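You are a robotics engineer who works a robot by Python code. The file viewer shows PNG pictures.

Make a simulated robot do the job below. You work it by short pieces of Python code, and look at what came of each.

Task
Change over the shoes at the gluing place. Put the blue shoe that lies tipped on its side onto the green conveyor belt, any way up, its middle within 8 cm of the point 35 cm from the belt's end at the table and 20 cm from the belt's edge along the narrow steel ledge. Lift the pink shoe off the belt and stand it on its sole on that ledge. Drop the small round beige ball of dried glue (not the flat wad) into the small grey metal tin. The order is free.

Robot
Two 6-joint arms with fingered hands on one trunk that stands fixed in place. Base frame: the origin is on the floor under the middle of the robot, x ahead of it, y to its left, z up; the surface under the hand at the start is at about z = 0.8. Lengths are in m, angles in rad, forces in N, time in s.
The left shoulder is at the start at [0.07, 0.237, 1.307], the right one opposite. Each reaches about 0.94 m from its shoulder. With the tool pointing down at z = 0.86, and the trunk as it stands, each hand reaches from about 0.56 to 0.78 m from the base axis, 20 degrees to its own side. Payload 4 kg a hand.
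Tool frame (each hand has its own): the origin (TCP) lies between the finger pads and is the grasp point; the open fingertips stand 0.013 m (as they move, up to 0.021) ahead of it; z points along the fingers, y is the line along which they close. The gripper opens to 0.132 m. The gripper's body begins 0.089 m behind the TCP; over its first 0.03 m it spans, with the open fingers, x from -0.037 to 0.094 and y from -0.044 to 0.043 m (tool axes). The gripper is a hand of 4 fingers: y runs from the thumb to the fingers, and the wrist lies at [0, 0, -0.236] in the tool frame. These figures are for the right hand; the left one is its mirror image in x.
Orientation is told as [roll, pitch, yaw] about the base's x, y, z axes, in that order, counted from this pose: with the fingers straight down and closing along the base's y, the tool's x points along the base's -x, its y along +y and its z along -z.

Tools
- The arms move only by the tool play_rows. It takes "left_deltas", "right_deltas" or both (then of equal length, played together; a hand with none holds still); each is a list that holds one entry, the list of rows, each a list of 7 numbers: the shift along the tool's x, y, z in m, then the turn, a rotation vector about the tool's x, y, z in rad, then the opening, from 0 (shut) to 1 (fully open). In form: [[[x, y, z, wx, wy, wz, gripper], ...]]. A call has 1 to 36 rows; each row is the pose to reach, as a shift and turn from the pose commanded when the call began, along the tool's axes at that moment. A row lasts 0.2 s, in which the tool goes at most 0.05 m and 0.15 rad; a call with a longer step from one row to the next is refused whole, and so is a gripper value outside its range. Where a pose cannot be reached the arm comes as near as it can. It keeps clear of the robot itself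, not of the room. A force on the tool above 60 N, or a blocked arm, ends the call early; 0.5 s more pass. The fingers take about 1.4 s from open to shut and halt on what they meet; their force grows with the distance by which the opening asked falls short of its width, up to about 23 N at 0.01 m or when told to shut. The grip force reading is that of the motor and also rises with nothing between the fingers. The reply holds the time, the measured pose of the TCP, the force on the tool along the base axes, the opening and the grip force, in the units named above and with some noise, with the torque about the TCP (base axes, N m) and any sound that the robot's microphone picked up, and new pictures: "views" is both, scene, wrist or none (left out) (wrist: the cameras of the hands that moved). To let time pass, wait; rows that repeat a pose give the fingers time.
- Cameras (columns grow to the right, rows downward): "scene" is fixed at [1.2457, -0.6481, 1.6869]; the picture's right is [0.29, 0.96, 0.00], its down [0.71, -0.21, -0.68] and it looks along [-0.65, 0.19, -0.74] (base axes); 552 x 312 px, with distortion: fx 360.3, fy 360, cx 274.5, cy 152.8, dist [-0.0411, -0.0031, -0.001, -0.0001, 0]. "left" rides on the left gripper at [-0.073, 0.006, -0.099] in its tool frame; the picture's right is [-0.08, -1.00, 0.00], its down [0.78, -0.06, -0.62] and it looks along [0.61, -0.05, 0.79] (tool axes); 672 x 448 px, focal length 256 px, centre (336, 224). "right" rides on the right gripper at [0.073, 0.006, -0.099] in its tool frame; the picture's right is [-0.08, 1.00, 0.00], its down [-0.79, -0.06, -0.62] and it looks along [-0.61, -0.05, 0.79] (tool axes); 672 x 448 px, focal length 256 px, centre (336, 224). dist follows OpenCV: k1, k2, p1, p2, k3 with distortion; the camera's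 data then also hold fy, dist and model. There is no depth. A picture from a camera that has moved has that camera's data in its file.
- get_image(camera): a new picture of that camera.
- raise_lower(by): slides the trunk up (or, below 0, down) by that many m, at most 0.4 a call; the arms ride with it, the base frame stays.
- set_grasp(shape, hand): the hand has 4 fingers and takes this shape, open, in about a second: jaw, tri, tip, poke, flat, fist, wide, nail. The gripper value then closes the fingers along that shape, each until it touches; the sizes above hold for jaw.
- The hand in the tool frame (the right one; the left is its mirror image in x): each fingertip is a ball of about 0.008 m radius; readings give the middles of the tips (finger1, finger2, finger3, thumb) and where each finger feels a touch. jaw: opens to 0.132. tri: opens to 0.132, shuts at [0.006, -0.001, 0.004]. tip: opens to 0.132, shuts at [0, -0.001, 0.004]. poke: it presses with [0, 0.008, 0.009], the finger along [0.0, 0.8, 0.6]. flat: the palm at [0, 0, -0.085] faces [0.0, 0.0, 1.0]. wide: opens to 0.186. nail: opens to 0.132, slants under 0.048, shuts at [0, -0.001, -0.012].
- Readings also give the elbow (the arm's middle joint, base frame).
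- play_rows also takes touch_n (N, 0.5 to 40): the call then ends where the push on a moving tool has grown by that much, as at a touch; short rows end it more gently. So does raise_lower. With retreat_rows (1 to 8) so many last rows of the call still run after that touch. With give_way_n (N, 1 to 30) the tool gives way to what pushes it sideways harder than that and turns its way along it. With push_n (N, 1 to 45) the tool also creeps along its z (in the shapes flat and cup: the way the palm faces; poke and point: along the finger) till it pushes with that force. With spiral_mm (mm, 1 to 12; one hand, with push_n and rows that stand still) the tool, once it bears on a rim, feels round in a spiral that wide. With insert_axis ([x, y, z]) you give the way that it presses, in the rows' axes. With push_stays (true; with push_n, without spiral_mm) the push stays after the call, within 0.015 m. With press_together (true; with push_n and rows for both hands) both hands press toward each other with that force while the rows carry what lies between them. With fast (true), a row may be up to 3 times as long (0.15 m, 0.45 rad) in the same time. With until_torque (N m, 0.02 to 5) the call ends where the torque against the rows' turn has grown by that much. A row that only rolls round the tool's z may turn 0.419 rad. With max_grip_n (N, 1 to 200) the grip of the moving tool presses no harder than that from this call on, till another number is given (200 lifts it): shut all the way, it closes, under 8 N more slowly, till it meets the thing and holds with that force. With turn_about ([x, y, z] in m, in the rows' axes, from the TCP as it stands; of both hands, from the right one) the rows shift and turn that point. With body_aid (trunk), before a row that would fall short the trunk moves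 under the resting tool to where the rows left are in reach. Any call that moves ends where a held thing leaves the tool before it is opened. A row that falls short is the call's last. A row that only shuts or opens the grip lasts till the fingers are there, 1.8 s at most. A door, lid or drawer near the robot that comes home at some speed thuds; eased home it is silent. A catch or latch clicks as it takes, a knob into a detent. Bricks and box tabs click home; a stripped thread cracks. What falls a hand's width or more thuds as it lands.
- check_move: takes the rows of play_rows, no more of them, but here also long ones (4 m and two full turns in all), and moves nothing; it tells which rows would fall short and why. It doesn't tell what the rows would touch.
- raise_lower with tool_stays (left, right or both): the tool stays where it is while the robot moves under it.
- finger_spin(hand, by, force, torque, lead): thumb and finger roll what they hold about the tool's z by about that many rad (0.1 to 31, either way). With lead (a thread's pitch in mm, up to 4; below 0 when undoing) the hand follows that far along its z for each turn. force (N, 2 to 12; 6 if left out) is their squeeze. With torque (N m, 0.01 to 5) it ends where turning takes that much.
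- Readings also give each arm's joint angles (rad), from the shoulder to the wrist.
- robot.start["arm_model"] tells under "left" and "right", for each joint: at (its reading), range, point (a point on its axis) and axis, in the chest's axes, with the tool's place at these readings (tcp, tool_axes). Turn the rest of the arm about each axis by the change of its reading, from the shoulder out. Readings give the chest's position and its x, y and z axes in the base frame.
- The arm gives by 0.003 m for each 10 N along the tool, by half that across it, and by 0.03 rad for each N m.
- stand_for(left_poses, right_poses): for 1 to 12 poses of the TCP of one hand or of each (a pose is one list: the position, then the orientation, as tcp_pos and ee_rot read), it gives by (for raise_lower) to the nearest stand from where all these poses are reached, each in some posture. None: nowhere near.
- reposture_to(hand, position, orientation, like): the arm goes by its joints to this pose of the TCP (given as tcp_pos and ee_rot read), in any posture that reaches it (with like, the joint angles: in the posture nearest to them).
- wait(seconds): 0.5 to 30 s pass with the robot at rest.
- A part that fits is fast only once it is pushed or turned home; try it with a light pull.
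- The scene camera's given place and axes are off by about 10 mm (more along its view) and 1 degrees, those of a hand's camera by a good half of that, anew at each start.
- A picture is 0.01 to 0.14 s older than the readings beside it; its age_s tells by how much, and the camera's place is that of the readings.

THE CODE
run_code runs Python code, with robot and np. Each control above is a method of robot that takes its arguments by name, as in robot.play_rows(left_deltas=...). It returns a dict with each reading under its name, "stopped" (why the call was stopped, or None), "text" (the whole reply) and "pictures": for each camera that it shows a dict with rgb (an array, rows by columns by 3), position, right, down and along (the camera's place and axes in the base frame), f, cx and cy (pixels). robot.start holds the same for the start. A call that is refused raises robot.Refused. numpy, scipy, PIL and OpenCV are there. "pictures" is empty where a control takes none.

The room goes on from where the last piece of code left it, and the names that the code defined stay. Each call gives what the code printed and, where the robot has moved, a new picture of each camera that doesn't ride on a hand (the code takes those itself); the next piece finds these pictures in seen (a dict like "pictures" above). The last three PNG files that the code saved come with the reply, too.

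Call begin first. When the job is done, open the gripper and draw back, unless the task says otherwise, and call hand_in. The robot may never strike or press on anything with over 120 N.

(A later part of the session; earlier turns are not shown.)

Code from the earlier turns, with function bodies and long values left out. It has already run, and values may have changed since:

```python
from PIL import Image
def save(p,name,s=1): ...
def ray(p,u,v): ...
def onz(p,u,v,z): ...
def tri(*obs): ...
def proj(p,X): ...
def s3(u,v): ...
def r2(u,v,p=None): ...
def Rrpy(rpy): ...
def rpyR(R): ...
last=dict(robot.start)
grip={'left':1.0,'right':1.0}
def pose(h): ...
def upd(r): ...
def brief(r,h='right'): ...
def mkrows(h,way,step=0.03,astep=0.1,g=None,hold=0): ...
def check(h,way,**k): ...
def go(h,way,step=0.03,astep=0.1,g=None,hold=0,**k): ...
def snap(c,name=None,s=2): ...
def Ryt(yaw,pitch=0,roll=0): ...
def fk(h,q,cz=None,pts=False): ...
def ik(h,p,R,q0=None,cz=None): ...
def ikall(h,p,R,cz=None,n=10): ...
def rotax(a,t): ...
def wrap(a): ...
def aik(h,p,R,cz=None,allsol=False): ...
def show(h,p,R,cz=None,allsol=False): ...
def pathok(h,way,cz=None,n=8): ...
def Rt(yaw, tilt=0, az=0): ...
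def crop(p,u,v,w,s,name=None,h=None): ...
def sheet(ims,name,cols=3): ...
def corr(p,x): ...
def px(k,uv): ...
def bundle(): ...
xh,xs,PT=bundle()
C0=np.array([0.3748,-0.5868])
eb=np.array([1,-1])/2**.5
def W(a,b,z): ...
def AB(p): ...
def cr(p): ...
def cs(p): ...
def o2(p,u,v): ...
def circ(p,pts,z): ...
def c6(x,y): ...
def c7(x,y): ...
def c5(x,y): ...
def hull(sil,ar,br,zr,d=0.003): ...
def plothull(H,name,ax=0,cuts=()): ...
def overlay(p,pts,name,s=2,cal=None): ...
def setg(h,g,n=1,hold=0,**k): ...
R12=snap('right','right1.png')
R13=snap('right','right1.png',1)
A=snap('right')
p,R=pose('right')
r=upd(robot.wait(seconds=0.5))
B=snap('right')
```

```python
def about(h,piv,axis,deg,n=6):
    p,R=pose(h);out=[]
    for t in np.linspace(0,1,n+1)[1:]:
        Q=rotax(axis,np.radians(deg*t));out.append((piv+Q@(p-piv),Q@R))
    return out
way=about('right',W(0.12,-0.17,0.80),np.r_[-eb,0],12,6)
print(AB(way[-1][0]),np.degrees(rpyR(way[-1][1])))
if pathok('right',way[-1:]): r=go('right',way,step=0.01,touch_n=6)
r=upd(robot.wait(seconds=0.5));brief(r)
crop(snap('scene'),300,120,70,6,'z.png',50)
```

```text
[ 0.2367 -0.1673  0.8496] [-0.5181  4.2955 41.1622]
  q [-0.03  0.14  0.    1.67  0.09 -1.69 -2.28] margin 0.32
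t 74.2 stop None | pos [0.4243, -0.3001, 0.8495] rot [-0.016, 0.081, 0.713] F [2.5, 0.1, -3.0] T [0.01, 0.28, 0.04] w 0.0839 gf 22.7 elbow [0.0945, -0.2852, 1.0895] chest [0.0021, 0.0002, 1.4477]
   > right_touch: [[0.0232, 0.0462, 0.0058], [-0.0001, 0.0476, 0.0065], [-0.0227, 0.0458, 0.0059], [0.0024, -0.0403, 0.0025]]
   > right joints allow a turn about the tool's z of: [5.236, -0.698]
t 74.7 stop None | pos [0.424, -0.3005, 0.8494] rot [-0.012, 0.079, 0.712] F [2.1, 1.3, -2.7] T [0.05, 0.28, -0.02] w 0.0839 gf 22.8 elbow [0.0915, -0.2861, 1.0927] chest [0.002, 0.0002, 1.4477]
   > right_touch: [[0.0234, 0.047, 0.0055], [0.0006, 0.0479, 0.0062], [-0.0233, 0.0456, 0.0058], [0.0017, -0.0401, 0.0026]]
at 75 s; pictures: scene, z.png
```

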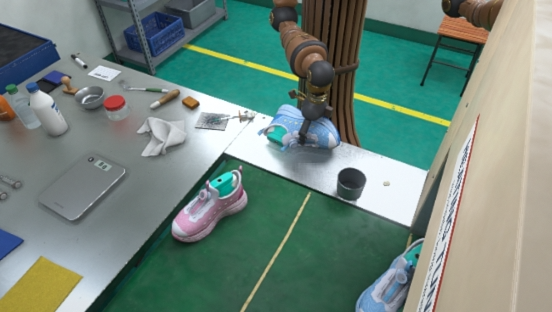

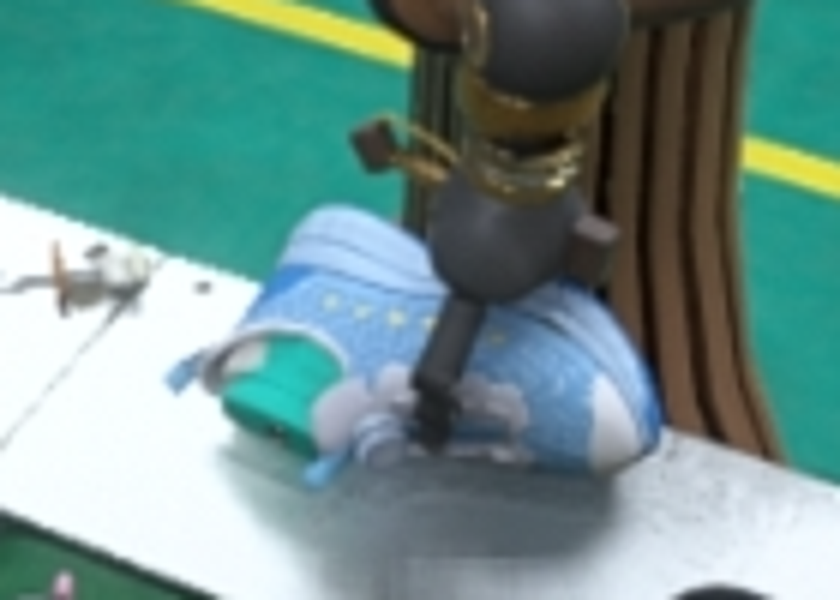

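```python
p,R=pose('right')
r=go('right',[(p-[0,0,0.008],R)],step=0.002,touch_n=5)
r=upd(robot.wait(seconds=0.5));brief(r)
grip['right']=0.62
setg('right',0.72,5);setg('right',1.0,4,hold=2)
p,R=pose('right')
r=go('right',[(p+[0,0,0.07],R),(W(0.2,-0.165,0.96),Rt(35,4,35))],step=0.015)
R14=snap('right','right1.png')
```

```text
t 76.2 stop stopped in row 5 (right hand): the force on the tool changed by as much as was asked; the commanded pose now lies on the row's line, as far along as the tool got | pos [0.4247, -0.3003, 0.8479] rot [-0.004, 0.082, 0.71] F [2.8, 0.4, -3.6] T [0.09, 0.2, -0.03] w 0.0838 gf 22.8 elbow [0.0941, -0.2907, 1.0935] chest [0.002, 0.0001, 1.4476]
   > right_touch: [[0.0228, 0.0462, 0.0068], [0.0003, 0.0471, 0.006], [-0.0232, 0.0456, 0.0067], [0.0021, -0.0399, 0.0027]]
   > right joints allow a turn about the tool's z of: [5.236, -0.698]
   > stopped in row 5 (right hand): the force on the tool changed by as much as was asked; the commanded pose now lies on the row's line, as far along as the tool got
t 76.7 stop None | pos [0.4229, -0.2998, 0.8491] rot [-0.013, 0.075, 0.713] F [1.7, 1.4, -3.7] T [0.15, 0.25, -0.16] w 0.0838 gf 23.0 elbow [0.0923, -0.2864, 1.0935] chest [0.0018, 0.0008, 1.4465]
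   > right_touch: [[0.0228, 0.0461, 0.0065], [-0.0009, 0.0471, 0.0059], [-0.0232, 0.0458, 0.0052], [0.0012, -0.0397, 0.0026]]
t 78.8 stop None | pos [0.4231, -0.3014, 0.8492] rot [-0.009, 0.08, 0.712] F [0.6, 1.1, 0.3] T [0.0, 0.01, 0.0] w 0.0925 gf 0.1 elbow [0.0932, -0.2884, 1.0915] chest [0.0017, 0.0, 1.4471]
   > right_touch: [-, -, -, [0.0032, -0.0455, 0.0011]]
   > right joints allow a turn about the tool's z of: [5.236, -0.698]
   tips [[0.0229, 0.0544, 0.0051], [-0.0002, 0.0556, 0.005], [-0.0231, 0.0548, 0.0063], [0.0003, -0.0536, 0.0045]]
t 81.2 stop None | pos [0.423, -0.3014, 0.8493] rot [-0.011, 0.08, 0.71] F [0.4, 0.3, -0.7] T [0.01, 0.03, -0.01] w 0.1321 gf 0.1 elbow [0.0932, -0.2884, 1.0915] chest [0.0017, 0.0, 1.447]
   > right joints allow a turn about the tool's z of: [5.236, -0.698]
   tips [[0.0223, 0.0735, 0.0056], [0.0, 0.0742, 0.0053], [-0.023, 0.0731, 0.0063], [-0.0006, -0.0754, 0.0043]]
t 83.6 stop None | pos [0.3985, -0.3297, 0.9585] rot [-0.002, -0.084, 0.618] F [-0.3, 0.5, 1.1] T [0.0, -0.02, 0.03] w 0.1321 gf 0.1 elbow [0.0515, -0.4025, 1.1279] chest [0.0016, -0.0002, 1.447]
   > right joints allow a turn about the tool's z of: [4.887, -1.047]
at 84 s; pictures: scene, right1.png
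```

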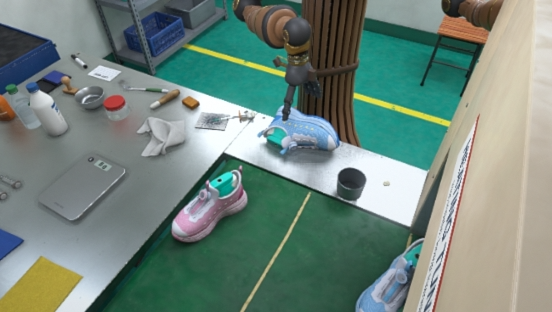

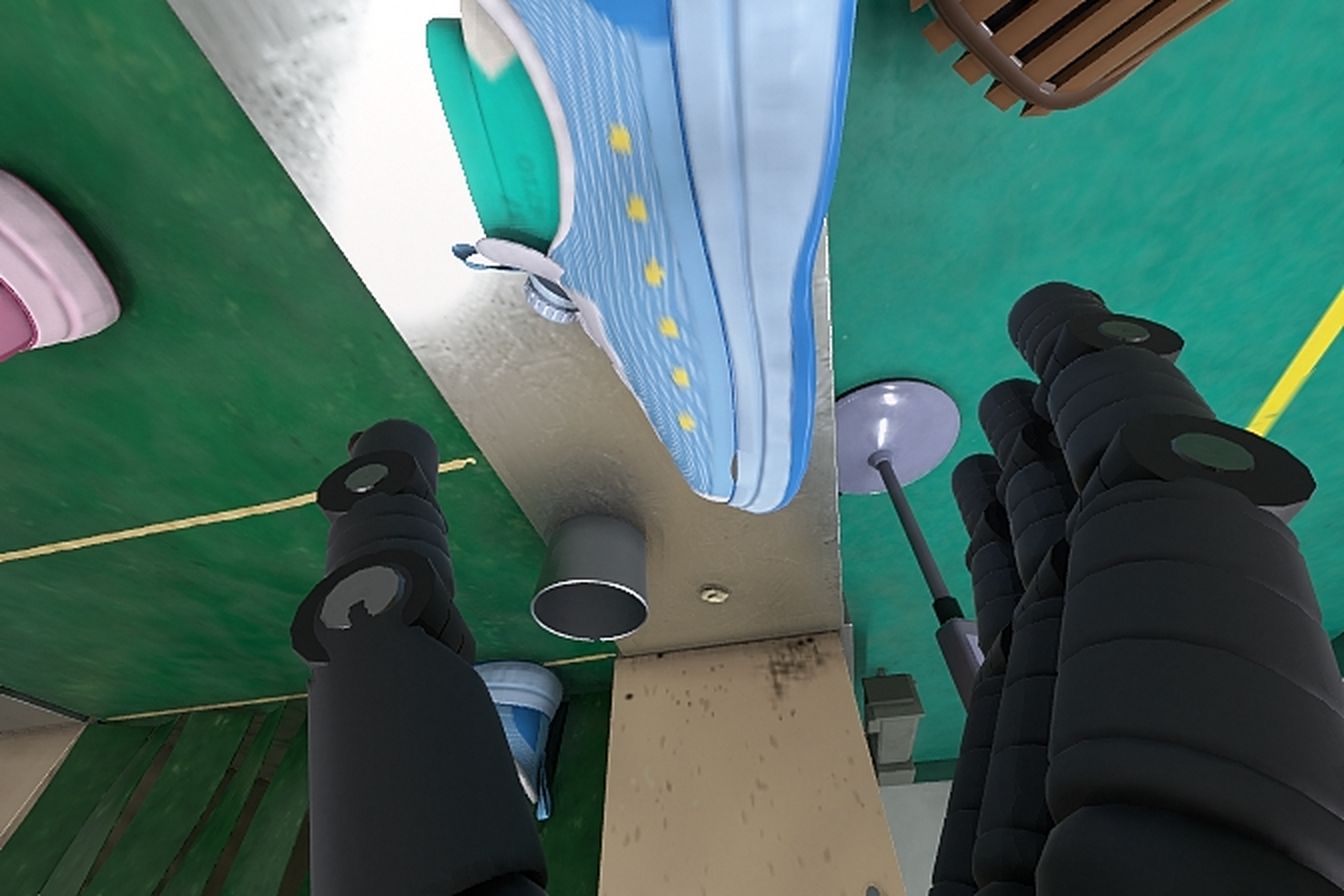

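```python
for uv,z in [((686,422),0.8883),((669,327),0.8829),((620,138),0.8731)]: print(AB(onz(*o2(R14,*uv),z)))
way=[(W(0.2,-0.10,0.98),Rt(-90,0))]
if pathok('right',way): go('right',way)
way=[(W(0.17,-0.06,0.96),Rt(-225,0))]
if pathok('right',way): go('right',way)
R15=snap('right','right1.png')
```

```text
[ 0.2505 -0.1512  0.8883]
[ 0.2094 -0.1544  0.8829]
[ 0.1495 -0.1544  0.8731]
  q [ 0.04  0.51  0.    1.89  0.54 -1.89  0.16] margin 0.12
t 88.3 stop None | pos [0.4459, -0.3737, 0.9788] rot [0.002, -0.001, -1.569] F [0.0, -0.1, -0.2] T [-0.01, -0.03, 0.01] w 0.1321 gf 0.0 elbow [0.114, -0.4113, 1.1355] chest [0.0017, -0.0002, 1.447]
   > right joints allow a turn about the tool's z of: [2.793, -3.142]
  q [ 0.04  0.62  0.    1.76  0.63 -1.76  2.47] margin 0.14
t 93.4 stop None | pos [0.4529, -0.4242, 0.9607] rot [0.0, -0.001, 2.357] F [-0.5, -0.3, 0.0] T [0.05, 0.01, -0.02] w 0.1321 gf 0.1 elbow [0.1139, -0.4467, 1.1573] chest [0.0015, -0.0002, 1.447]
   > right joints allow a turn about the tool's z of: [0.524, -5.411]
at 93 s; pictures: scene, right1.png
```

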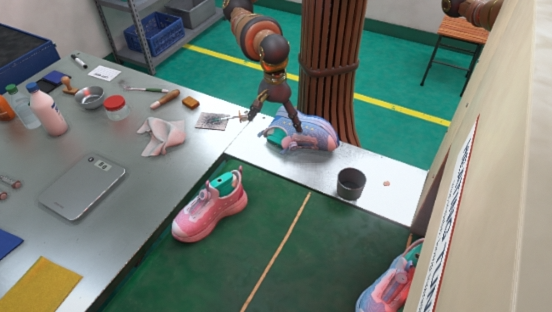

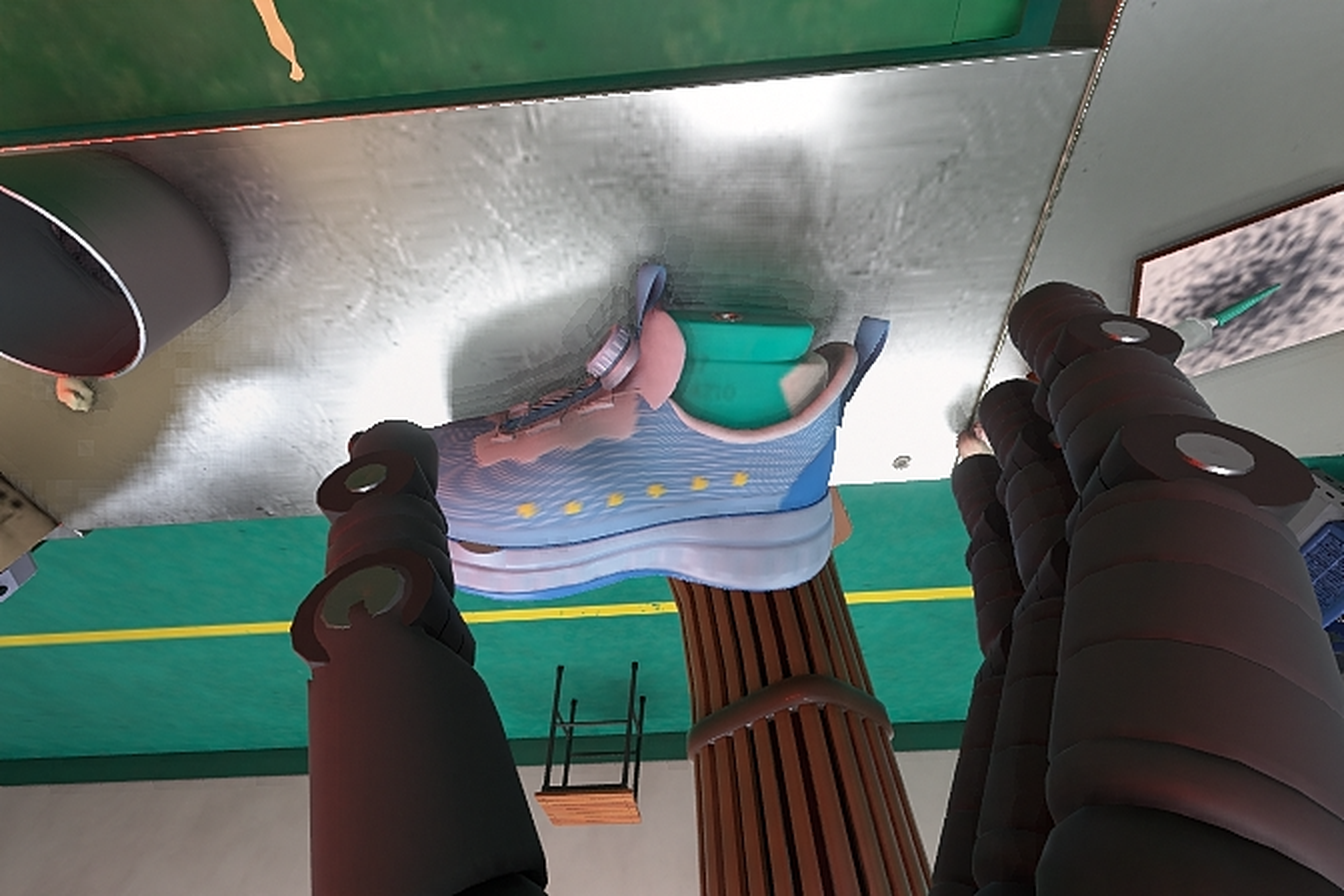

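```python
for n,a,b in [('dot1',(527,511),(686,422)),('dot6',(741,480),(620,138)),('last back upper',(814,325),(428,22)),('dial',(607,350),(545,302)),('tab',(654,266),(455,249))]:
    X,_=tri(o2(R15,*a),o2(R14,*b));print(n,AB(X),_)
def onb(o,b):
    P0,d=ray(*o);t=(b-(P0[:2]-C0)@eb)/(d[:2]@eb);return AB(P0+t*d)
for b in(-0.085,-0.09,-0.095): print(b,'hole',onb(o2(R15,728,317),b),'front',onb(o2(R15,680,321),b),'low',onb(o2(R15,728,308),b),'up',onb(o2(R15,728,325),b))
for uv in [(440,90),(462,170),(480,232)]: print('top edge',AB(onz(*o2(R14,*uv),0.835)))
for uv in [(795,380),(795,320),(808,260),(828,200),(845,100)]: print('sole edge',AB(onz(*o2(R14,*uv),0.89)))
# finger links in tool frame
cam=dict(position=np.array([0.073,0.006,-0.099]),right=np.array([-0.076,0.997,0]),down=np.array([-0.785,-0.06,-0.617]),along=np.array([-0.615,-0.047,0.787]),f=256.1,cx=336,cy=224)
cam=corr(cam,xh)
def onx(u,v,x):
    o,d=ray(cam,u/2,v/2);return o+d*(x-o[0])/d[0]
print('knuckles',onx(1220,455,0.034),onx(1124,331,0.032),'thumb',onx(349,603,0.012),onx(362,479,0.01))
print('inner',[onx(*uv,0.023).round(3) for uv in [(1010,320),(1050,400),(1082,490),(1070,600),(1055,750),(1040,880)]])
crop(R15,350,180,90,6,'z.png',60)
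```

```text
dot1 [ 0.2505 -0.1514  0.8889] [0.0004, 0.0004]
dot6 [ 0.1497 -0.1545  0.8733] [0.0002, 0.0002]
last back upper [ 0.1105 -0.0977  0.829 ] [0.0001, 0.0001]
dial [ 0.2093 -0.0981  0.838 ] [0.0005, 0.0005]
tab [ 0.1832 -0.065   0.8238] [0.0013, 0.0013]
-0.085 hole [ 0.1526 -0.085   0.8409] front [ 0.1743 -0.085   0.8413] low [ 0.1517 -0.085   0.831 ] up [ 0.1534 -0.085   0.8491]
-0.09 hole [ 0.1516 -0.09    0.8298] front [ 0.1744 -0.09    0.8302] low [ 0.1507 -0.09    0.8195] up [ 0.1524 -0.09    0.8384]
-0.095 hole [ 0.1507 -0.095   0.8187] front [ 0.1745 -0.095   0.8192] low [ 0.1497 -0.095   0.8079] up [ 0.1515 -0.095   0.8278]
top edge [ 0.1278 -0.0939  0.835 ]
top edge [ 0.1522 -0.0884  0.835 ]
top edge [ 0.1748 -0.0837  0.835 ]
sole edge [ 0.2391 -0.1963  0.89  ]
sole edge [ 0.2135 -0.1983  0.89  ]
sole edge [ 0.1931 -0.204   0.89  ]
sole edge [ 0.1763 -0.2109  0.89  ]
sole edge [ 0.1523 -0.2162  0.89  ]
knuckles [ 0.034   0.0545 -0.0535] [ 0.032   0.0675 -0.0206] thumb [ 0.012  -0.0556 -0.0507] [ 0.01   -0.0695 -0.0195]
inner [array([0.023, 0.065, 0.004]), array([ 0.023,  0.056, -0.026]), array([ 0.023,  0.048, -0.047]), array([ 0.023,  0.037, -0.063]), array([ 0.023,  0.027, -0.078]), array([ 0.023,  0.021, -0.087])]
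at 93 s; pictures: z.png
```

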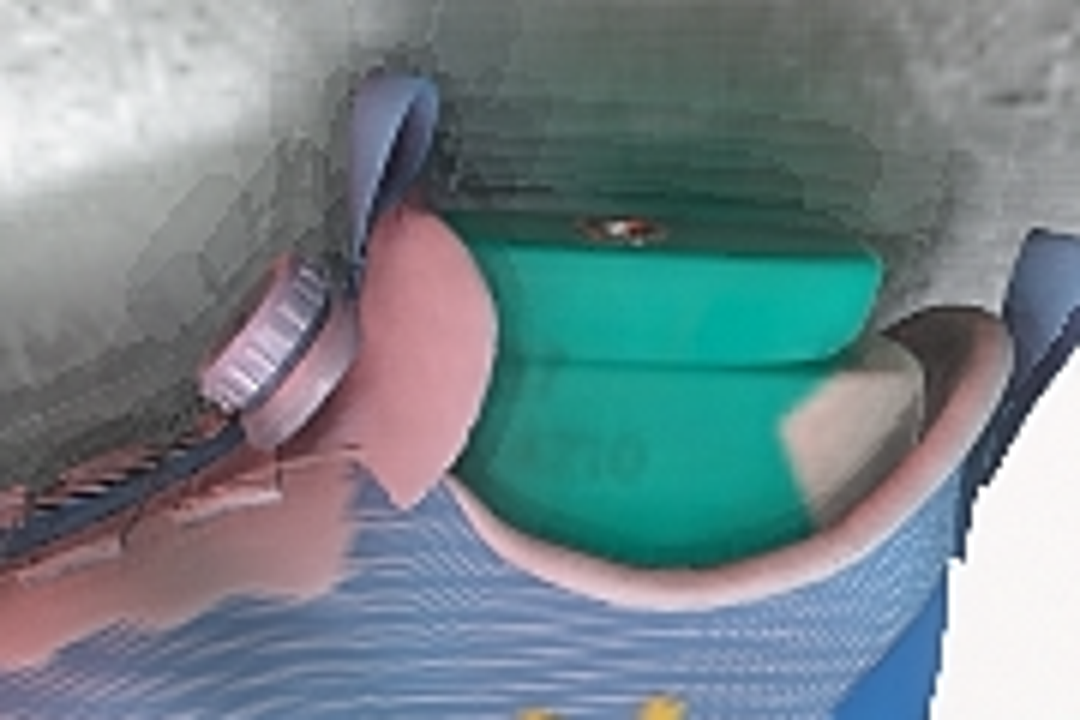

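```python
way=[(W(0.2,-0.10,0.98),Rt(-90,0))]
if pathok('right',way): go('right',way)
way=[(W(0.19,-0.155,0.97),Rt(30,4,30))]
if pathok('right',way): go('right',way)
r=upd(robot.set_grasp(shape='wide',hand='right'));brief(r);print(r['right_fingertips'])
ims=[]
ims.append(Image.fromarray(snap('right')['rgb']))
for g in (0.85,0.7,0.55):
    setg('right',g,1,1);ims.append(Image.fromarray(snap('right')['rgb']))
sheet(ims,'z.png',2)
```

```text
q [ 0.04  0.51  0.    1.89  0.54 -1.89  0.16] margin 0.12
t 98.5 stop None | pos [0.4446, -0.3742, 0.9801] rot [0.002, 0.001, -1.571] F [-0.1, -0.4, -0.2] T [-0.02, 0.0, -0.01] w 0.1321 gf 0.1 elbow [0.1149, -0.4135, 1.1341] chest [0.0017, 0.0, 1.447]
   > right joints allow a turn about the tool's z of: [2.793, -3.142]
  q [-0.15  0.54  0.    2.07  0.57 -1.78 -1.83] margin 0.13
t 103.1 stop None | pos [0.3996, -0.3442, 0.9706] rot [0.0, -0.068, 0.521] F [0.7, 0.1, -0.1] T [-0.04, 0.01, 0.01] w 0.1321 gf 0.1 elbow [0.057, -0.4205, 1.1395] chest [0.0016, 0.0, 1.447]
   > right joints allow a turn about the tool's z of: [4.712, -1.047]
t 104.0 stop None | pos [0.3996, -0.3444, 0.9705] rot [0.0, -0.068, 0.516] F [-0.3, 0.0, 0.1] T [-0.01, 0.0, 0.0] w 0.1834 gf 0.0 elbow [0.057, -0.4205, 1.1395] chest [0.0017, 0.0, 1.447]
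[[0.0235, 0.1002, -0.0126], [0.0004, 0.1008, -0.0121], [-0.0228, 0.1009, -0.0119], [-0.0002, -0.1024, -0.0153]]
t 105.1 stop None | pos [0.3996, -0.3444, 0.9705] rot [0.0, -0.068, 0.516] F [-0.1, -0.4, 0.3] T [-0.01, -0.02, 0.02] w 0.1547 gf 0.2 elbow [0.057, -0.4205, 1.1395] chest [0.0017, 0.0, 1.447]
   > right joints allow a turn about the tool's z of: [4.712, -1.047]
   tips [[0.0234, 0.0819, 0.0004], [0.0005, 0.0819, 0.0003], [-0.0237, 0.0822, -0.0001], [0.0004, -0.0807, -0.0011]]
t 106.5 stop None | pos [0.3996, -0.3444, 0.9705] rot [0.0, -0.068, 0.516] F [1.4, -0.4, 0.7] T [-0.01, 0.02, 0.03] w 0.1304 gf 0.1 elbow [0.057, -0.4205, 1.1395] chest [0.0017, 0.0, 1.447]
   > right joints allow a turn about the tool's z of: [4.712, -1.047]
   tips [[0.0228, 0.0731, 0.0068], [-0.0002, 0.0725, 0.0065], [-0.0234, 0.0734, 0.0056], [0.0001, -0.0734, 0.0038]]
t 108.0 stop None | pos [0.3996, -0.3444, 0.9705] rot [0.0, -0.068, 0.516] F [0.5, -0.7, -0.5] T [0.01, 0.0, 0.0] w 0.1006 gf 0.1 elbow [0.057, -0.4205, 1.1395] chest [0.0017, 0.0, 1.447]
   > right joints allow a turn about the tool's z of: [4.712, -1.047]
   tips [[0.0236, 0.0581, 0.0045], [-0.0002, 0.0585, 0.0062], [-0.0226, 0.0593, 0.006], [-0.0003, -0.0593, 0.0042]]
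at 108 s; pictures: scene, z.png
```

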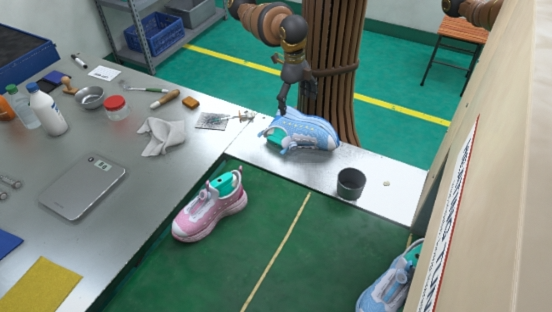

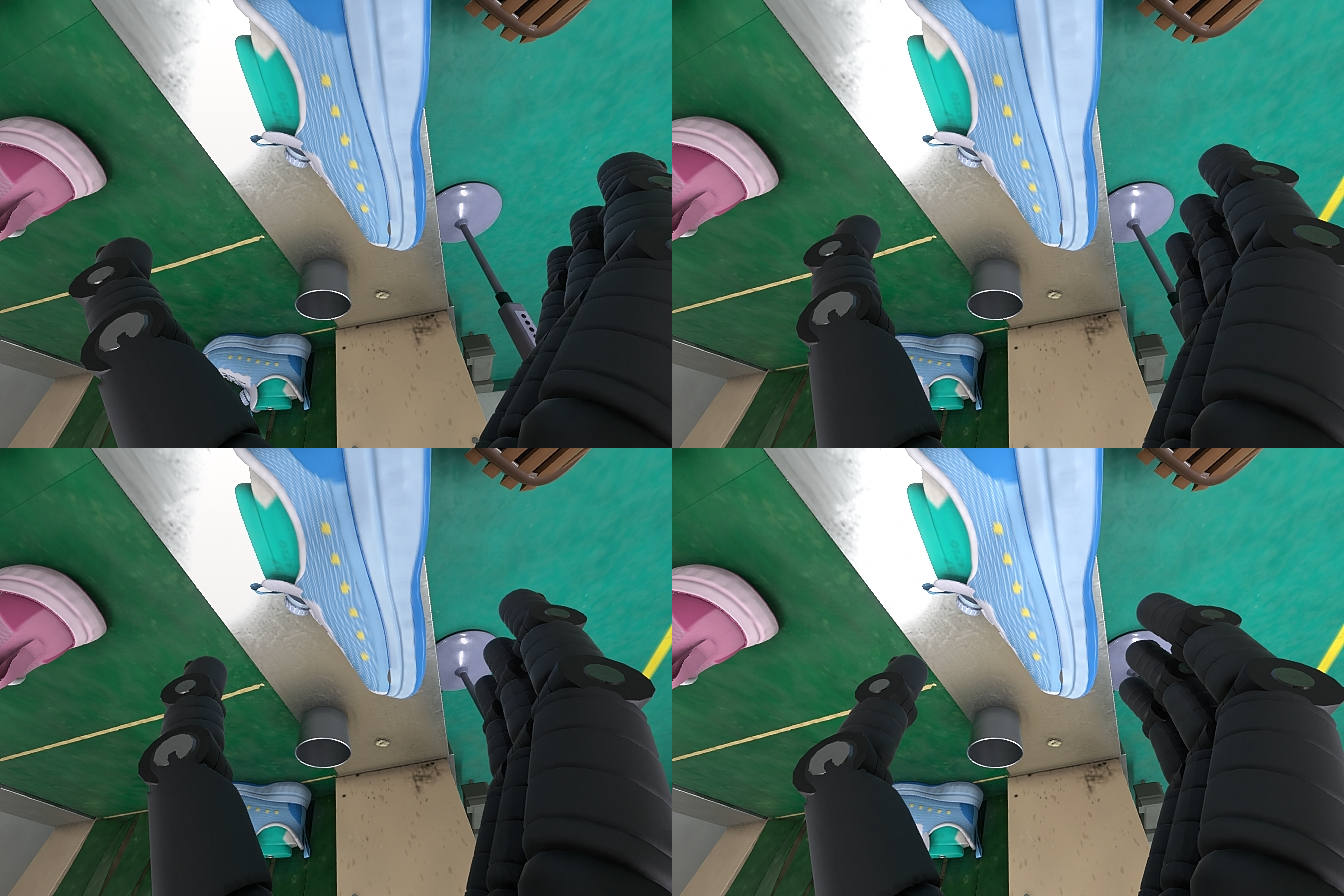

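```python
setg('right',1.0,1,1)
Rg=Rt(30,8,120)
pg=W(0.186,-0.164,0.837)
for n,t in [('thumb contact',[0,-0.080,-0.004]),('thumb open',[0,-0.102,-0.015]),('f1',[0.023,0.05,0.006]),('f3',[-0.023,0.05,0.006])]: print(n,AB(pg+Rg@np.array(t)))
way=[(pg+[0,0,0.10],Rg),(pg,Rg)]
if pathok('right',way):
    go('right',way[:1],step=0.015)
    r=go('right',way[1:],step=0.01,touch_n=4)
R16=snap('right','right1.png')
crop(snap('scene'),300,125,60,7,'z.png',45)
```

```text
t 109.4 stop None | pos [0.3996, -0.3444, 0.9705] rot [0.0, -0.068, 0.516] F [-1.0, 0.2, -0.1] T [0.03, -0.02, 0.0] w 0.1856 gf 0.0 elbow [0.057, -0.4205, 1.1395] chest [0.0017, 0.0, 1.447]
   > right joints allow a turn about the tool's z of: [4.712, -1.047]
   tips [[0.023, 0.1022, -0.0128], [0.0, 0.1011, -0.0123], [-0.023, 0.1019, -0.0125], [0.0006, -0.1024, -0.0171]]
thumb contact [ 0.1654 -0.0869  0.8298]
thumb open [ 0.1593 -0.0644  0.8377]
f1 [ 0.1768 -0.2186  0.838 ]
f3 [ 0.2212 -0.2067  0.838 ]
  q [-0.11  0.5   0.    1.91  0.64 -1.81 -1.9 ] margin 0.19
  q [-0.11  0.37  0.    1.65  0.49 -1.6  -2.07] margin 0.19
t 110.5 stop None | pos [0.3908, -0.339, 0.935] rot [0.133, 0.006, 0.531] F [-0.3, 0.2, 0.4] T [0.0, 0.0, 0.01] w 0.1856 gf 0.1 elbow [0.0725, -0.4048, 1.129] chest [0.0017, 0.0, 1.447]
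   > right joints allow a turn about the tool's z of: [4.887, -1.047]
t 115.0 stop None | pos [0.3895, -0.3393, 0.8378] rot [0.145, -0.001, 0.524] F [0.1, -0.9, 1.1] T [0.03, 0.0, 0.03] w 0.1856 gf 0.1 elbow [0.0647, -0.3668, 1.1098] chest [0.0017, 0.0, 1.447]
   > right joints allow a turn about the tool's z of: [5.061, -0.873]
at 115 s; pictures: scene, right1.png, z.png
```

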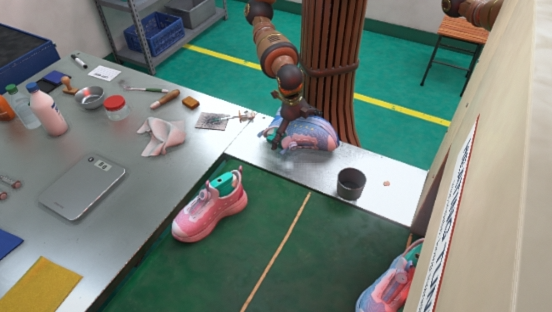

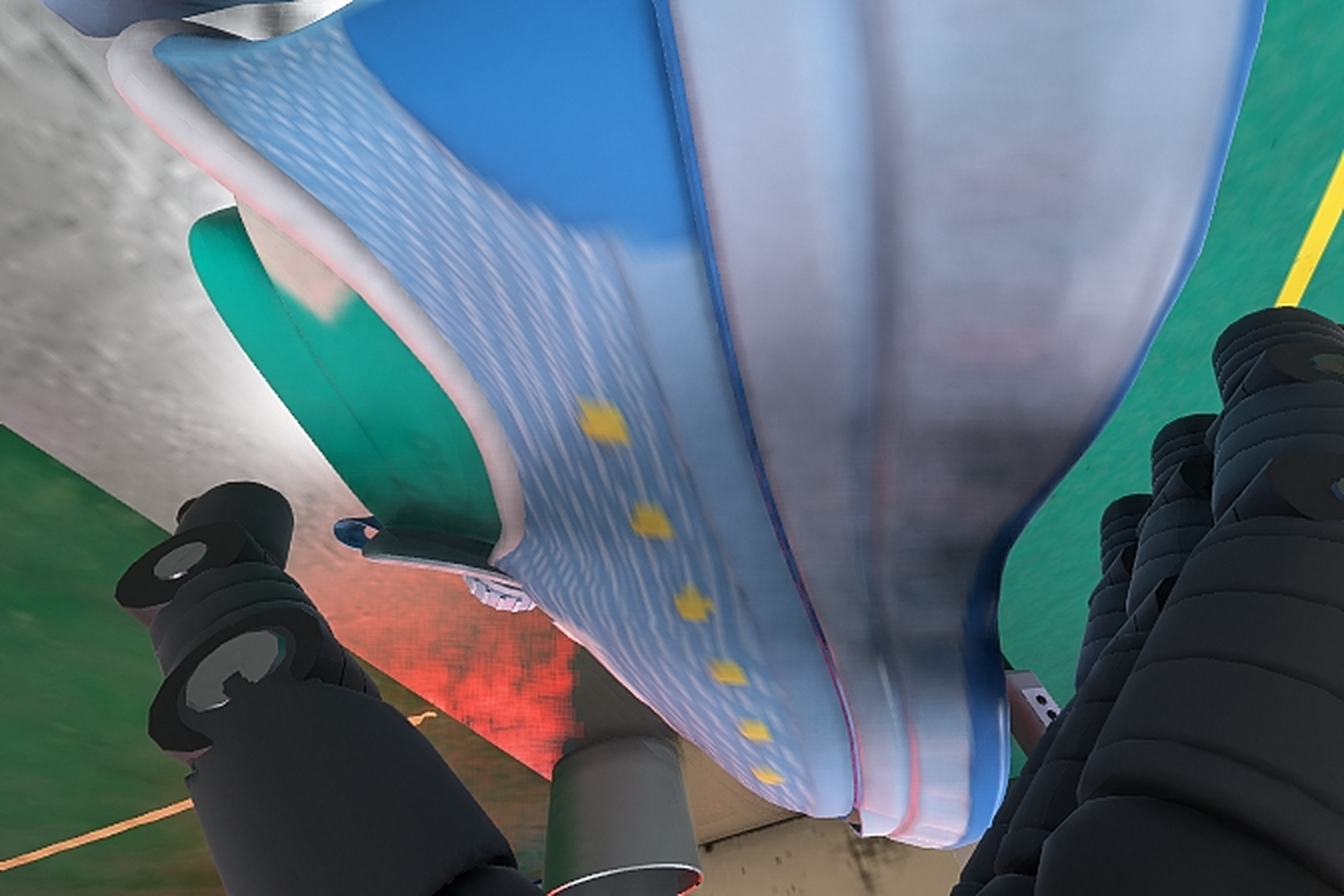

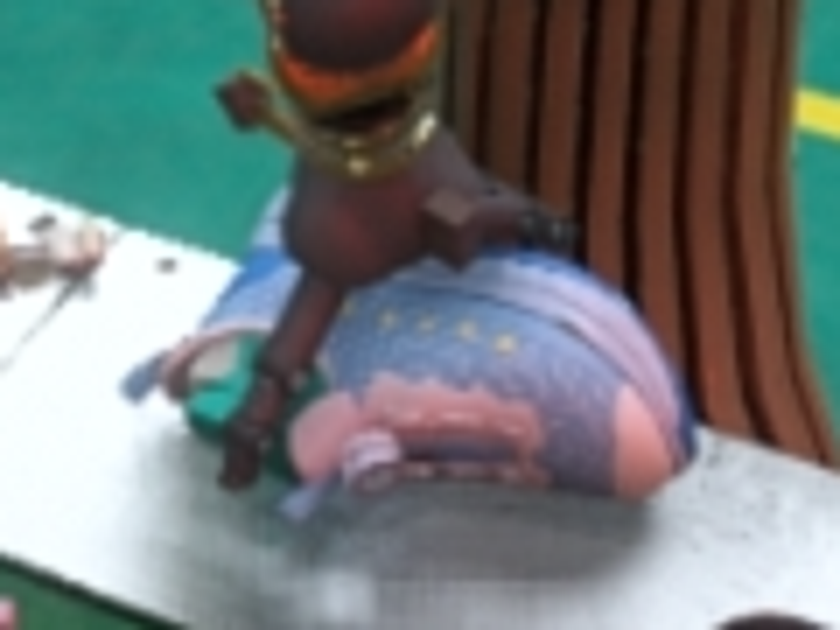

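```python
r=go('right',[(pg-[0,0,0.006],Rg)],step=0.003,touch_n=4)
def touches(h='right'):
    p,R=pose(h);t=last.get(h+'_touch')
    print('   tips AB',[AB(p+R@np.array(x)).round(3).tolist() for x in last[h+'_fingertips']])
setg('right',0.85,3,1);touches()
setg('right',0.75,3,1);touches()
setg('right',0.65,3,1);touches()
R17=snap('right','right1.png')
crop(snap('scene'),300,125,60,7,'z.png',45)
```

```text
t 115.9 stop None | pos [0.3902, -0.3381, 0.831] rot [0.145, -0.003, 0.524] F [-0.2, 0.6, -0.1] T [0.0, 0.01, 0.02] w 0.1856 gf 0.0 elbow [0.0665, -0.364, 1.1115] chest [0.0016, 0.0, 1.447]
   > right joints allow a turn about the tool's z of: [5.061, -0.873]
t 118.6 stop None | pos [0.3916, -0.3387, 0.8327] rot [0.14, -0.003, 0.521] F [1.4, -3.7, 1.6] T [0.0, -0.05, -0.03] w 0.1605 gf 5.0 elbow [0.0654, -0.3615, 1.1111] chest [0.0018, -0.0005, 1.447]
   > right_touch: [-, -, [-0.0259, 0.0551, -0.0538], [-0.0054, -0.0712, -0.0265]]
   > right joints allow a turn about the tool's z of: [5.061, -0.873]
   tips [[0.0222, 0.0851, -0.0022], [0.0002, 0.0846, -0.0018], [-0.023, 0.0858, -0.0027], [0.0001, -0.0885, -0.0055]]
   tips AB [[0.188, -0.25, 0.847], [0.209, -0.244, 0.846], [0.232, -0.239, 0.847], [0.164, -0.078, 0.826]]
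t 119.6 stop None | pos [0.3916, -0.3387, 0.8328] rot [0.142, -0.003, 0.522] F [1.5, -3.5, 1.7] T [-0.01, -0.07, -0.05] w 0.1598 gf 5.3 elbow [0.0654, -0.3615, 1.1111] chest [0.0017, -0.0005, 1.447]
   > right_touch: [-, -, [-0.026, 0.0545, -0.0535], [-0.0051, -0.0723, -0.0263]]
   > right joints allow a turn about the tool's z of: [5.061, -0.873]
   tips [[0.0235, 0.0844, -0.0025], [0.0002, 0.0846, -0.0018], [-0.023, 0.0858, -0.0027], [0.0001, -0.0885, -0.0055]]
   tips AB [[0.186, -0.25, 0.847], [0.209, -0.244, 0.847], [0.231, -0.239, 0.848], [0.164, -0.078, 0.826]]
t 120.6 stop None | pos [0.3916, -0.3387, 0.8328] rot [0.14, -0.003, 0.522] F [0.9, -3.4, 2.2] T [-0.02, -0.04, -0.04] w 0.1598 gf 5.3 elbow [0.0654, -0.3615, 1.1111] chest [0.0017, -0.0005, 1.447]
   > right_touch: [-, -, [-0.0256, 0.0547, -0.055], [-0.0055, -0.0717, -0.0263]]
   > right joints allow a turn about the tool's z of: [5.061, -0.873]
   tips [[0.0235, 0.0844, -0.0025], [0.0002, 0.0846, -0.0018], [-0.023, 0.0858, -0.0027], [0.0001, -0.0885, -0.0055]]
   tips AB [[0.186, -0.25, 0.847], [0.209, -0.244, 0.846], [0.231, -0.239, 0.848], [0.164, -0.078, 0.826]]
at 121 s; pictures: scene, right1.png, z.png
```

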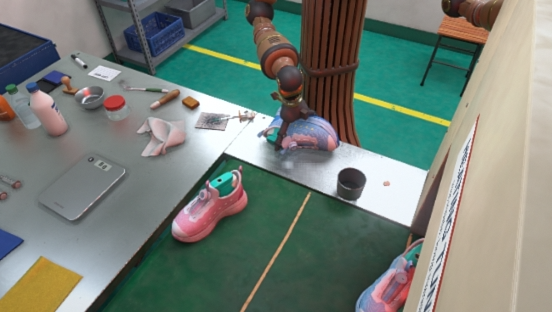

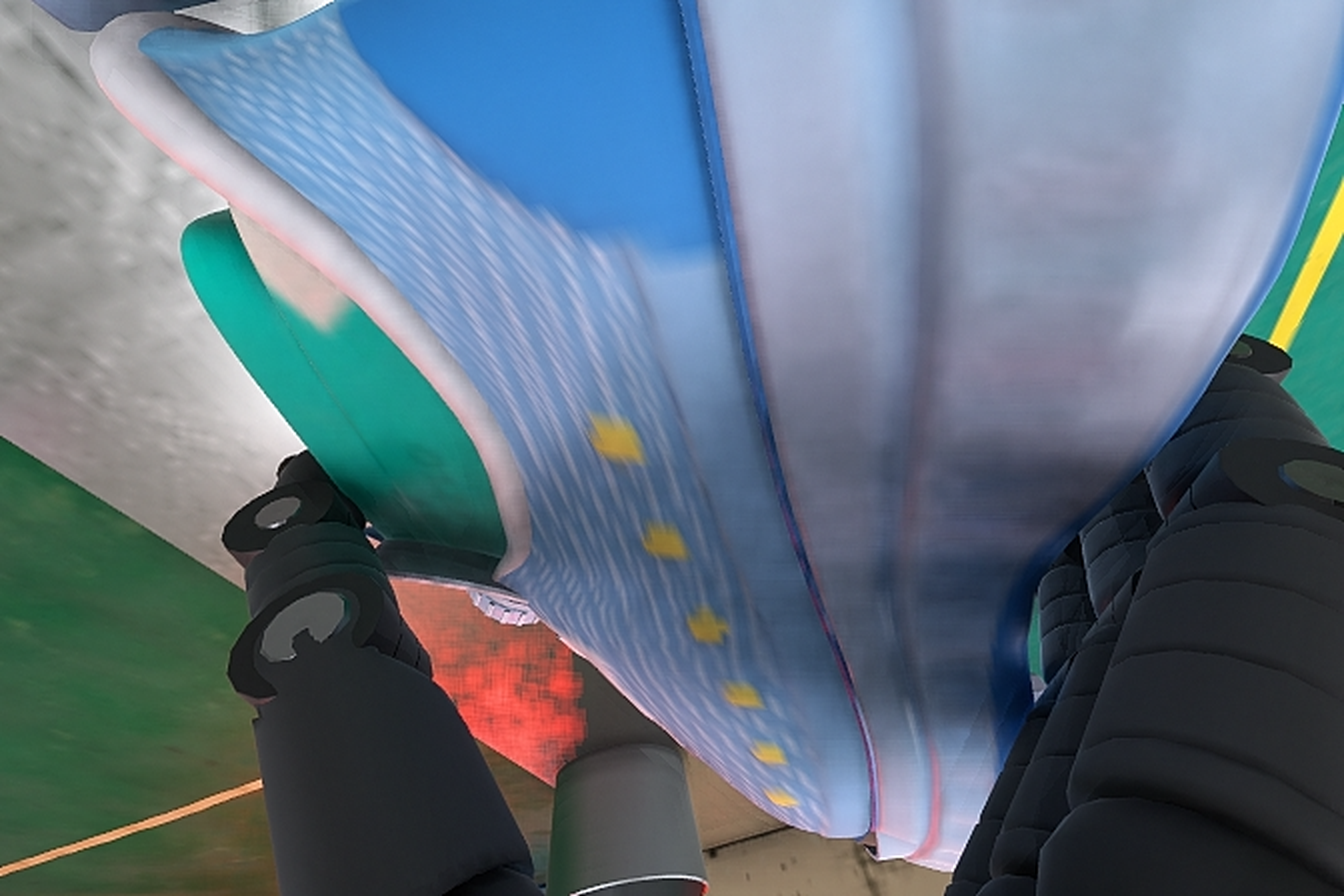

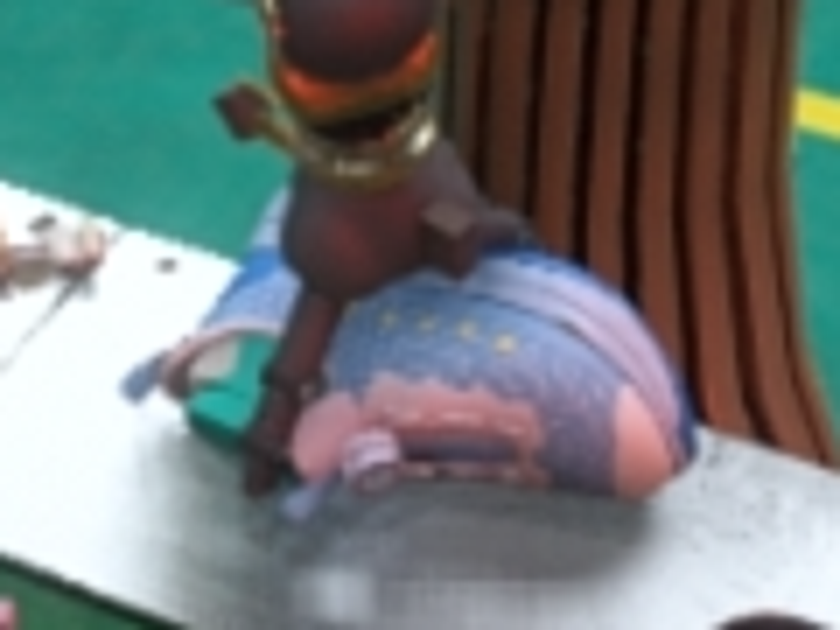

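```python
print(last['text'])
setg('right',1.0,2,1)
p,R=pose('right')
r=go('right',[(p+[0,0,0.03],R)],step=0.01)
for rho in(18,22,25,30):
    Rg=Rt(30,rho,120);pg=W(0.177,-0.151,0.857)
    show('right',pg,Rg);show('right',pg+[0,0,0.03],Rg);show('right',W(0.22,-0.02,0.89),Rt(0,rho,90))
```

```text
clock: 120.6
left_tcp_pos: [0.5993, 0.269, 1.0104]
left_ee_rot: [0.0, 0.001, 0.0]
left_ft_force: [1.6, -0.1, 0.3]
left_mean force: [0.36, -0.16, -0.24]
left_ft_torque: [-0.03, 0.0, 0.01]
left_grip_width: 0.1317
left_finger_force: 0.0
left_shape: jaw
left_fingertips: [[-0.0229, 0.074, 0.0049], [0.0002, 0.074, 0.0049], [0.0233, 0.0741, 0.0054], [-0.0001, -0.0758, 0.004]]
left_joint angles: [0.508, 0.077, 0.0, 1.443, 0.072, -1.951, 1.56]
left_elbow: [0.2678, 0.2655, 1.1486]
right_tcp_pos: [0.3916, -0.3387, 0.8328]
right_ee_rot: [0.14, -0.003, 0.522]
right_ft_force: [0.9, -3.4, 2.2]
right_mean force: [1.29, -3.87, 1.62]
right_ft_torque: [-0.02, -0.04, -0.04]
right_grip_width: 0.1598
right_finger_force: 5.3
right_shape: wide
right_fingertips: [[0.0235, 0.0844, -0.0025], [0.0002, 0.0846, -0.0018], [-0.023, 0.0858, -0.0027], [0.0001, -0.0885, -0.0055]]
right_touch: [-, -, [-0.0256, 0.0547, -0.055], [-0.0055, -0.0717, -0.0263]]
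right_joint angles: [-0.105, 0.363, 0.0, 1.639, 0.485, -1.592, -2.07]
right_elbow: [0.0654, -0.3615, 1.1111]
right joints allow a turn about the tool's z of: [5.061, -0.873]
trunk travel left (down, up): [-0.929, 0.011]
chest position: [0.0017, -0.0005, 1.447]
chest axes: [[1.0, 0.0, -0.0003], [0.0, 1.0, 0.0004], [0.0003, -0.0004, 1.0]]
t 123.2 stop None | pos [0.3921, -0.3401, 0.8348] rot [0.142, -0.003, 0.522] F [-0.5, -0.6, 1.4] T [-0.04, -0.02, 0.03] w 0.1853 gf 0.0 elbow [0.0682, -0.3643, 1.1094] chest [0.0017, 0.0, 1.447]
   > right joints allow a turn about the tool's z of: [5.061, -0.873]
   tips [[0.023, 0.1016, -0.0137], [-0.0002, 0.1024, -0.0128], [-0.0232, 0.1032, -0.0132], [-0.0001, -0.1025, -0.016]]
t 124.5 stop None | pos [0.3911, -0.3395, 0.862] rot [0.14, -0.003, 0.522] F [-0.1, 0.2, -0.2] T [0.02, -0.01, 0.03] w 0.1849 gf 0.0 elbow [0.0623, -0.3784, 1.1141] chest [0.0016, 0.0, 1.447]
   > right joints allow a turn about the tool's z of: [4.887, -0.873]
[ 0.393 -0.355  0.857] [18.  0. 30.] None [([-0.04, 0.48, 0.0, 1.55, 0.75, -1.68, -2.1], 0.33), ([-0.04, 0.48, 0.0, 1.55, -2.39, 1.68, 1.05], 0.33)]
[ 0.393 -0.355  0.887] [18.  0. 30.] None [([-0.05, 0.52, 0.0, 1.64, 0.8, -1.73, -2.04], 0.28), ([-0.05, 0.52, 0.0, 1.64, -2.34, 1.73, 1.11], 0.28)]
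[ 0.516 -0.417  0.89 ] [18.  0.  0.] None [([0.27, 0.52, 0.0, 1.21, 0.81, -1.59, -1.75], 0.42), ([0.27, 0.52, 0.0, 1.21, -2.33, 1.59, 1.39], 0.42)]
[ 0.393 -0.355  0.857] [22.  0. 30.] None [([-0.01, 0.49, 0.0, 1.49, 0.81, -1.7, -2.12], 0.31), ([-0.01, 0.49, 0.0, 1.49, -2.33, 1.7, 1.02], 0.31)]
[ 0.393 -0.355  0.887] [22.  0. 30.] None [([-0.02, 0.53, 0.0, 1.58, 0.86, -1.75, -2.06], 0.26), ([-0.02, 0.53, 0.0, 1.58, -2.28, 1.75, 1.08], 0.26)]
[ 0.516 -0.417  0.89 ] [22.  0.  0.] None [([0.29, 0.54, 0.0, 1.16, 0.89, -1.58, -1.79], 0.43), ([0.29, 0.54, 0.0, 1.16, -2.25, 1.58, 1.35], 0.43)]
[ 0.393 -0.355  0.857] [25.  0. 30.] None [([0.02, 0.49, 0.0, 1.44, 0.86, -1.72, -2.15], 0.29), ([0.02, 0.49, 0.0, 1.44, -2.28, 1.72, 0.99], 0.29)]
[ 0.393 -0.355  0.887] [25.  0. 30.] None [([0.0, 0.53, 0.0, 1.53, 0.91, -1.76, -2.08], 0.24), ([0.0, 0.53, 0.0, 1.53, -2.23, 1.76, 1.06], 0.24)]
[ 0.516 -0.417  0.89 ] [25.  0.  0.] None [([0.3, 0.55, 0.0, 1.11, 0.95, -1.58, -1.82], 0.43), ([0.3, 0.55, 0.0, 1.11, -2.2, 1.58, 1.32], 0.43)]
[ 0.393 -0.355  0.857] [30.  0. 30.] None [([0.06, 0.5, 0.0, 1.35, 0.92, -1.75, -2.19], 0.26), ([0.06, 0.5, 0.0, 1.35, -2.22, 1.75, 0.95], 0.26)]
[ 0.393 -0.355  0.887] [30.  0. 30.] None [([0.04, 0.54, 0.0, 1.45, 0.98, -1.79, -2.12], 0.21), ([0.04, 0.54, 0.0, 1.45, -2.16, 1.79, 1.02], 0.21)]
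[ 0.516 -0.417  0.89 ] [30.  0.  0.] None [([0.33, 0.56, 0.0, 1.02, 1.03, -1.59, -1.89], 0.42), ([0.33, 0.56, 0.0, 1.02, -2.11, 1.59, 1.25], 0.42)]
at 125 s; pictures: scene
```

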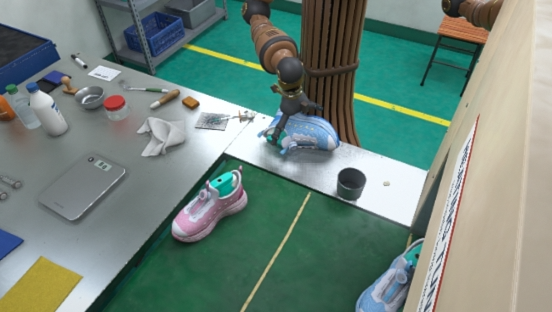

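```python
import re
def touches(h='right'):
    p,R=pose(h)
    print('   tips AB',[AB(p+R@np.array(x)).round(3).tolist() for x in last[h+'_fingertips']])
    m=re.search(h+r'_touch: (.*)',last['text'])
    if m:
        t=eval(re.sub(r'-(?=[,\]])','None',m.group(1)))
        print('   touch AB',[None if x is None else AB(p+R@np.array(x)).round(3).tolist() for x in t])
Rg=Rt(30,24,120);pg=W(0.177,-0.153,0.856)
for n,t in [('thumb',[0,-0.076,0.004]),('thumb open',[0,-0.102,-0.015]),('f1',[0.023,0.074,0.006]),('f3',[-0.023,0.074,0.006])]: print(n,AB(pg+Rg@np.array(t)))
r=go('right',[(pg+[0,0,0.02],Rg),(pg,Rg)],step=0.008,astep=0.04,touch_n=4)
setg('right',0.85,3,1);touches()
setg('right',0.7,5,1);touches()
R18=snap('right','right1.png')
crop(snap('scene'),300,125,60,7,'z.png',45)
```

```text
thumb [ 0.1595 -0.0875  0.8214]
thumb open [ 0.1513 -0.0571  0.8282]
f1 [ 0.1729 -0.2266  0.8806]
f3 [ 0.2173 -0.2147  0.8806]
t 127.1 stop None | pos [0.3911, -0.3511, 0.856] rot [0.417, -0.002, 0.522] F [-0.3, 0.7, -0.3] T [-0.02, -0.01, 0.01] w 0.1849 gf 0.0 elbow [0.1024, -0.4025, 1.1299] chest [0.0017, 0.0, 1.447]
   > right joints allow a turn about the tool's z of: [5.061, -0.873]
t 129.5 stop None | pos [0.391, -0.3513, 0.8561] rot [0.417, -0.002, 0.522] F [0.1, -1.1, 0.0] T [0.0, 0.0, 0.01] w 0.1595 gf 0.1 elbow [0.1024, -0.4025, 1.1299] chest [0.0017, 0.0, 1.447]
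   > right joints allow a turn about the tool's z of: [5.061, -0.873]
   tips [[0.0228, 0.0877, -0.0026], [-0.0003, 0.0871, -0.0035], [-0.0227, 0.0869, -0.003], [0.0005, -0.0895, -0.0048]]
   tips AB [[0.176, -0.237, 0.894], [0.199, -0.231, 0.895], [0.22, -0.225, 0.894], [0.156, -0.074, 0.824]]
t 132.2 stop None | pos [0.3907, -0.3523, 0.8575] rot [0.411, -0.003, 0.522] F [1.1, -3.3, 2.3] T [-0.07, -0.04, 0.0] w 0.1324 gf 5.5 elbow [0.1007, -0.4037, 1.1326] chest [0.0017, -0.0004, 1.4471]
   > right_touch: [[0.023, 0.0637, -0.0037], [0.0, 0.0632, -0.0026], [-0.0253, 0.0681, -0.0059], [0.0007, -0.0707, -0.0029]]
   > right joints allow a turn about the tool's z of: [5.061, -0.873]
   tips [[0.023, 0.0726, 0.0063], [0.0007, 0.0715, 0.006], [-0.0233, 0.0758, 0.0043], [-0.0002, -0.079, 0.002]]
   tips AB [[0.173, -0.227, 0.881], [0.194, -0.22, 0.881], [0.218, -0.217, 0.884], [0.159, -0.085, 0.824]]
   touch AB [[0.17, -0.216, 0.886], [0.192, -0.21, 0.885], [0.217, -0.206, 0.89], [0.159, -0.091, 0.832]]
at 132 s; pictures: scene, right1.png, z.png
```

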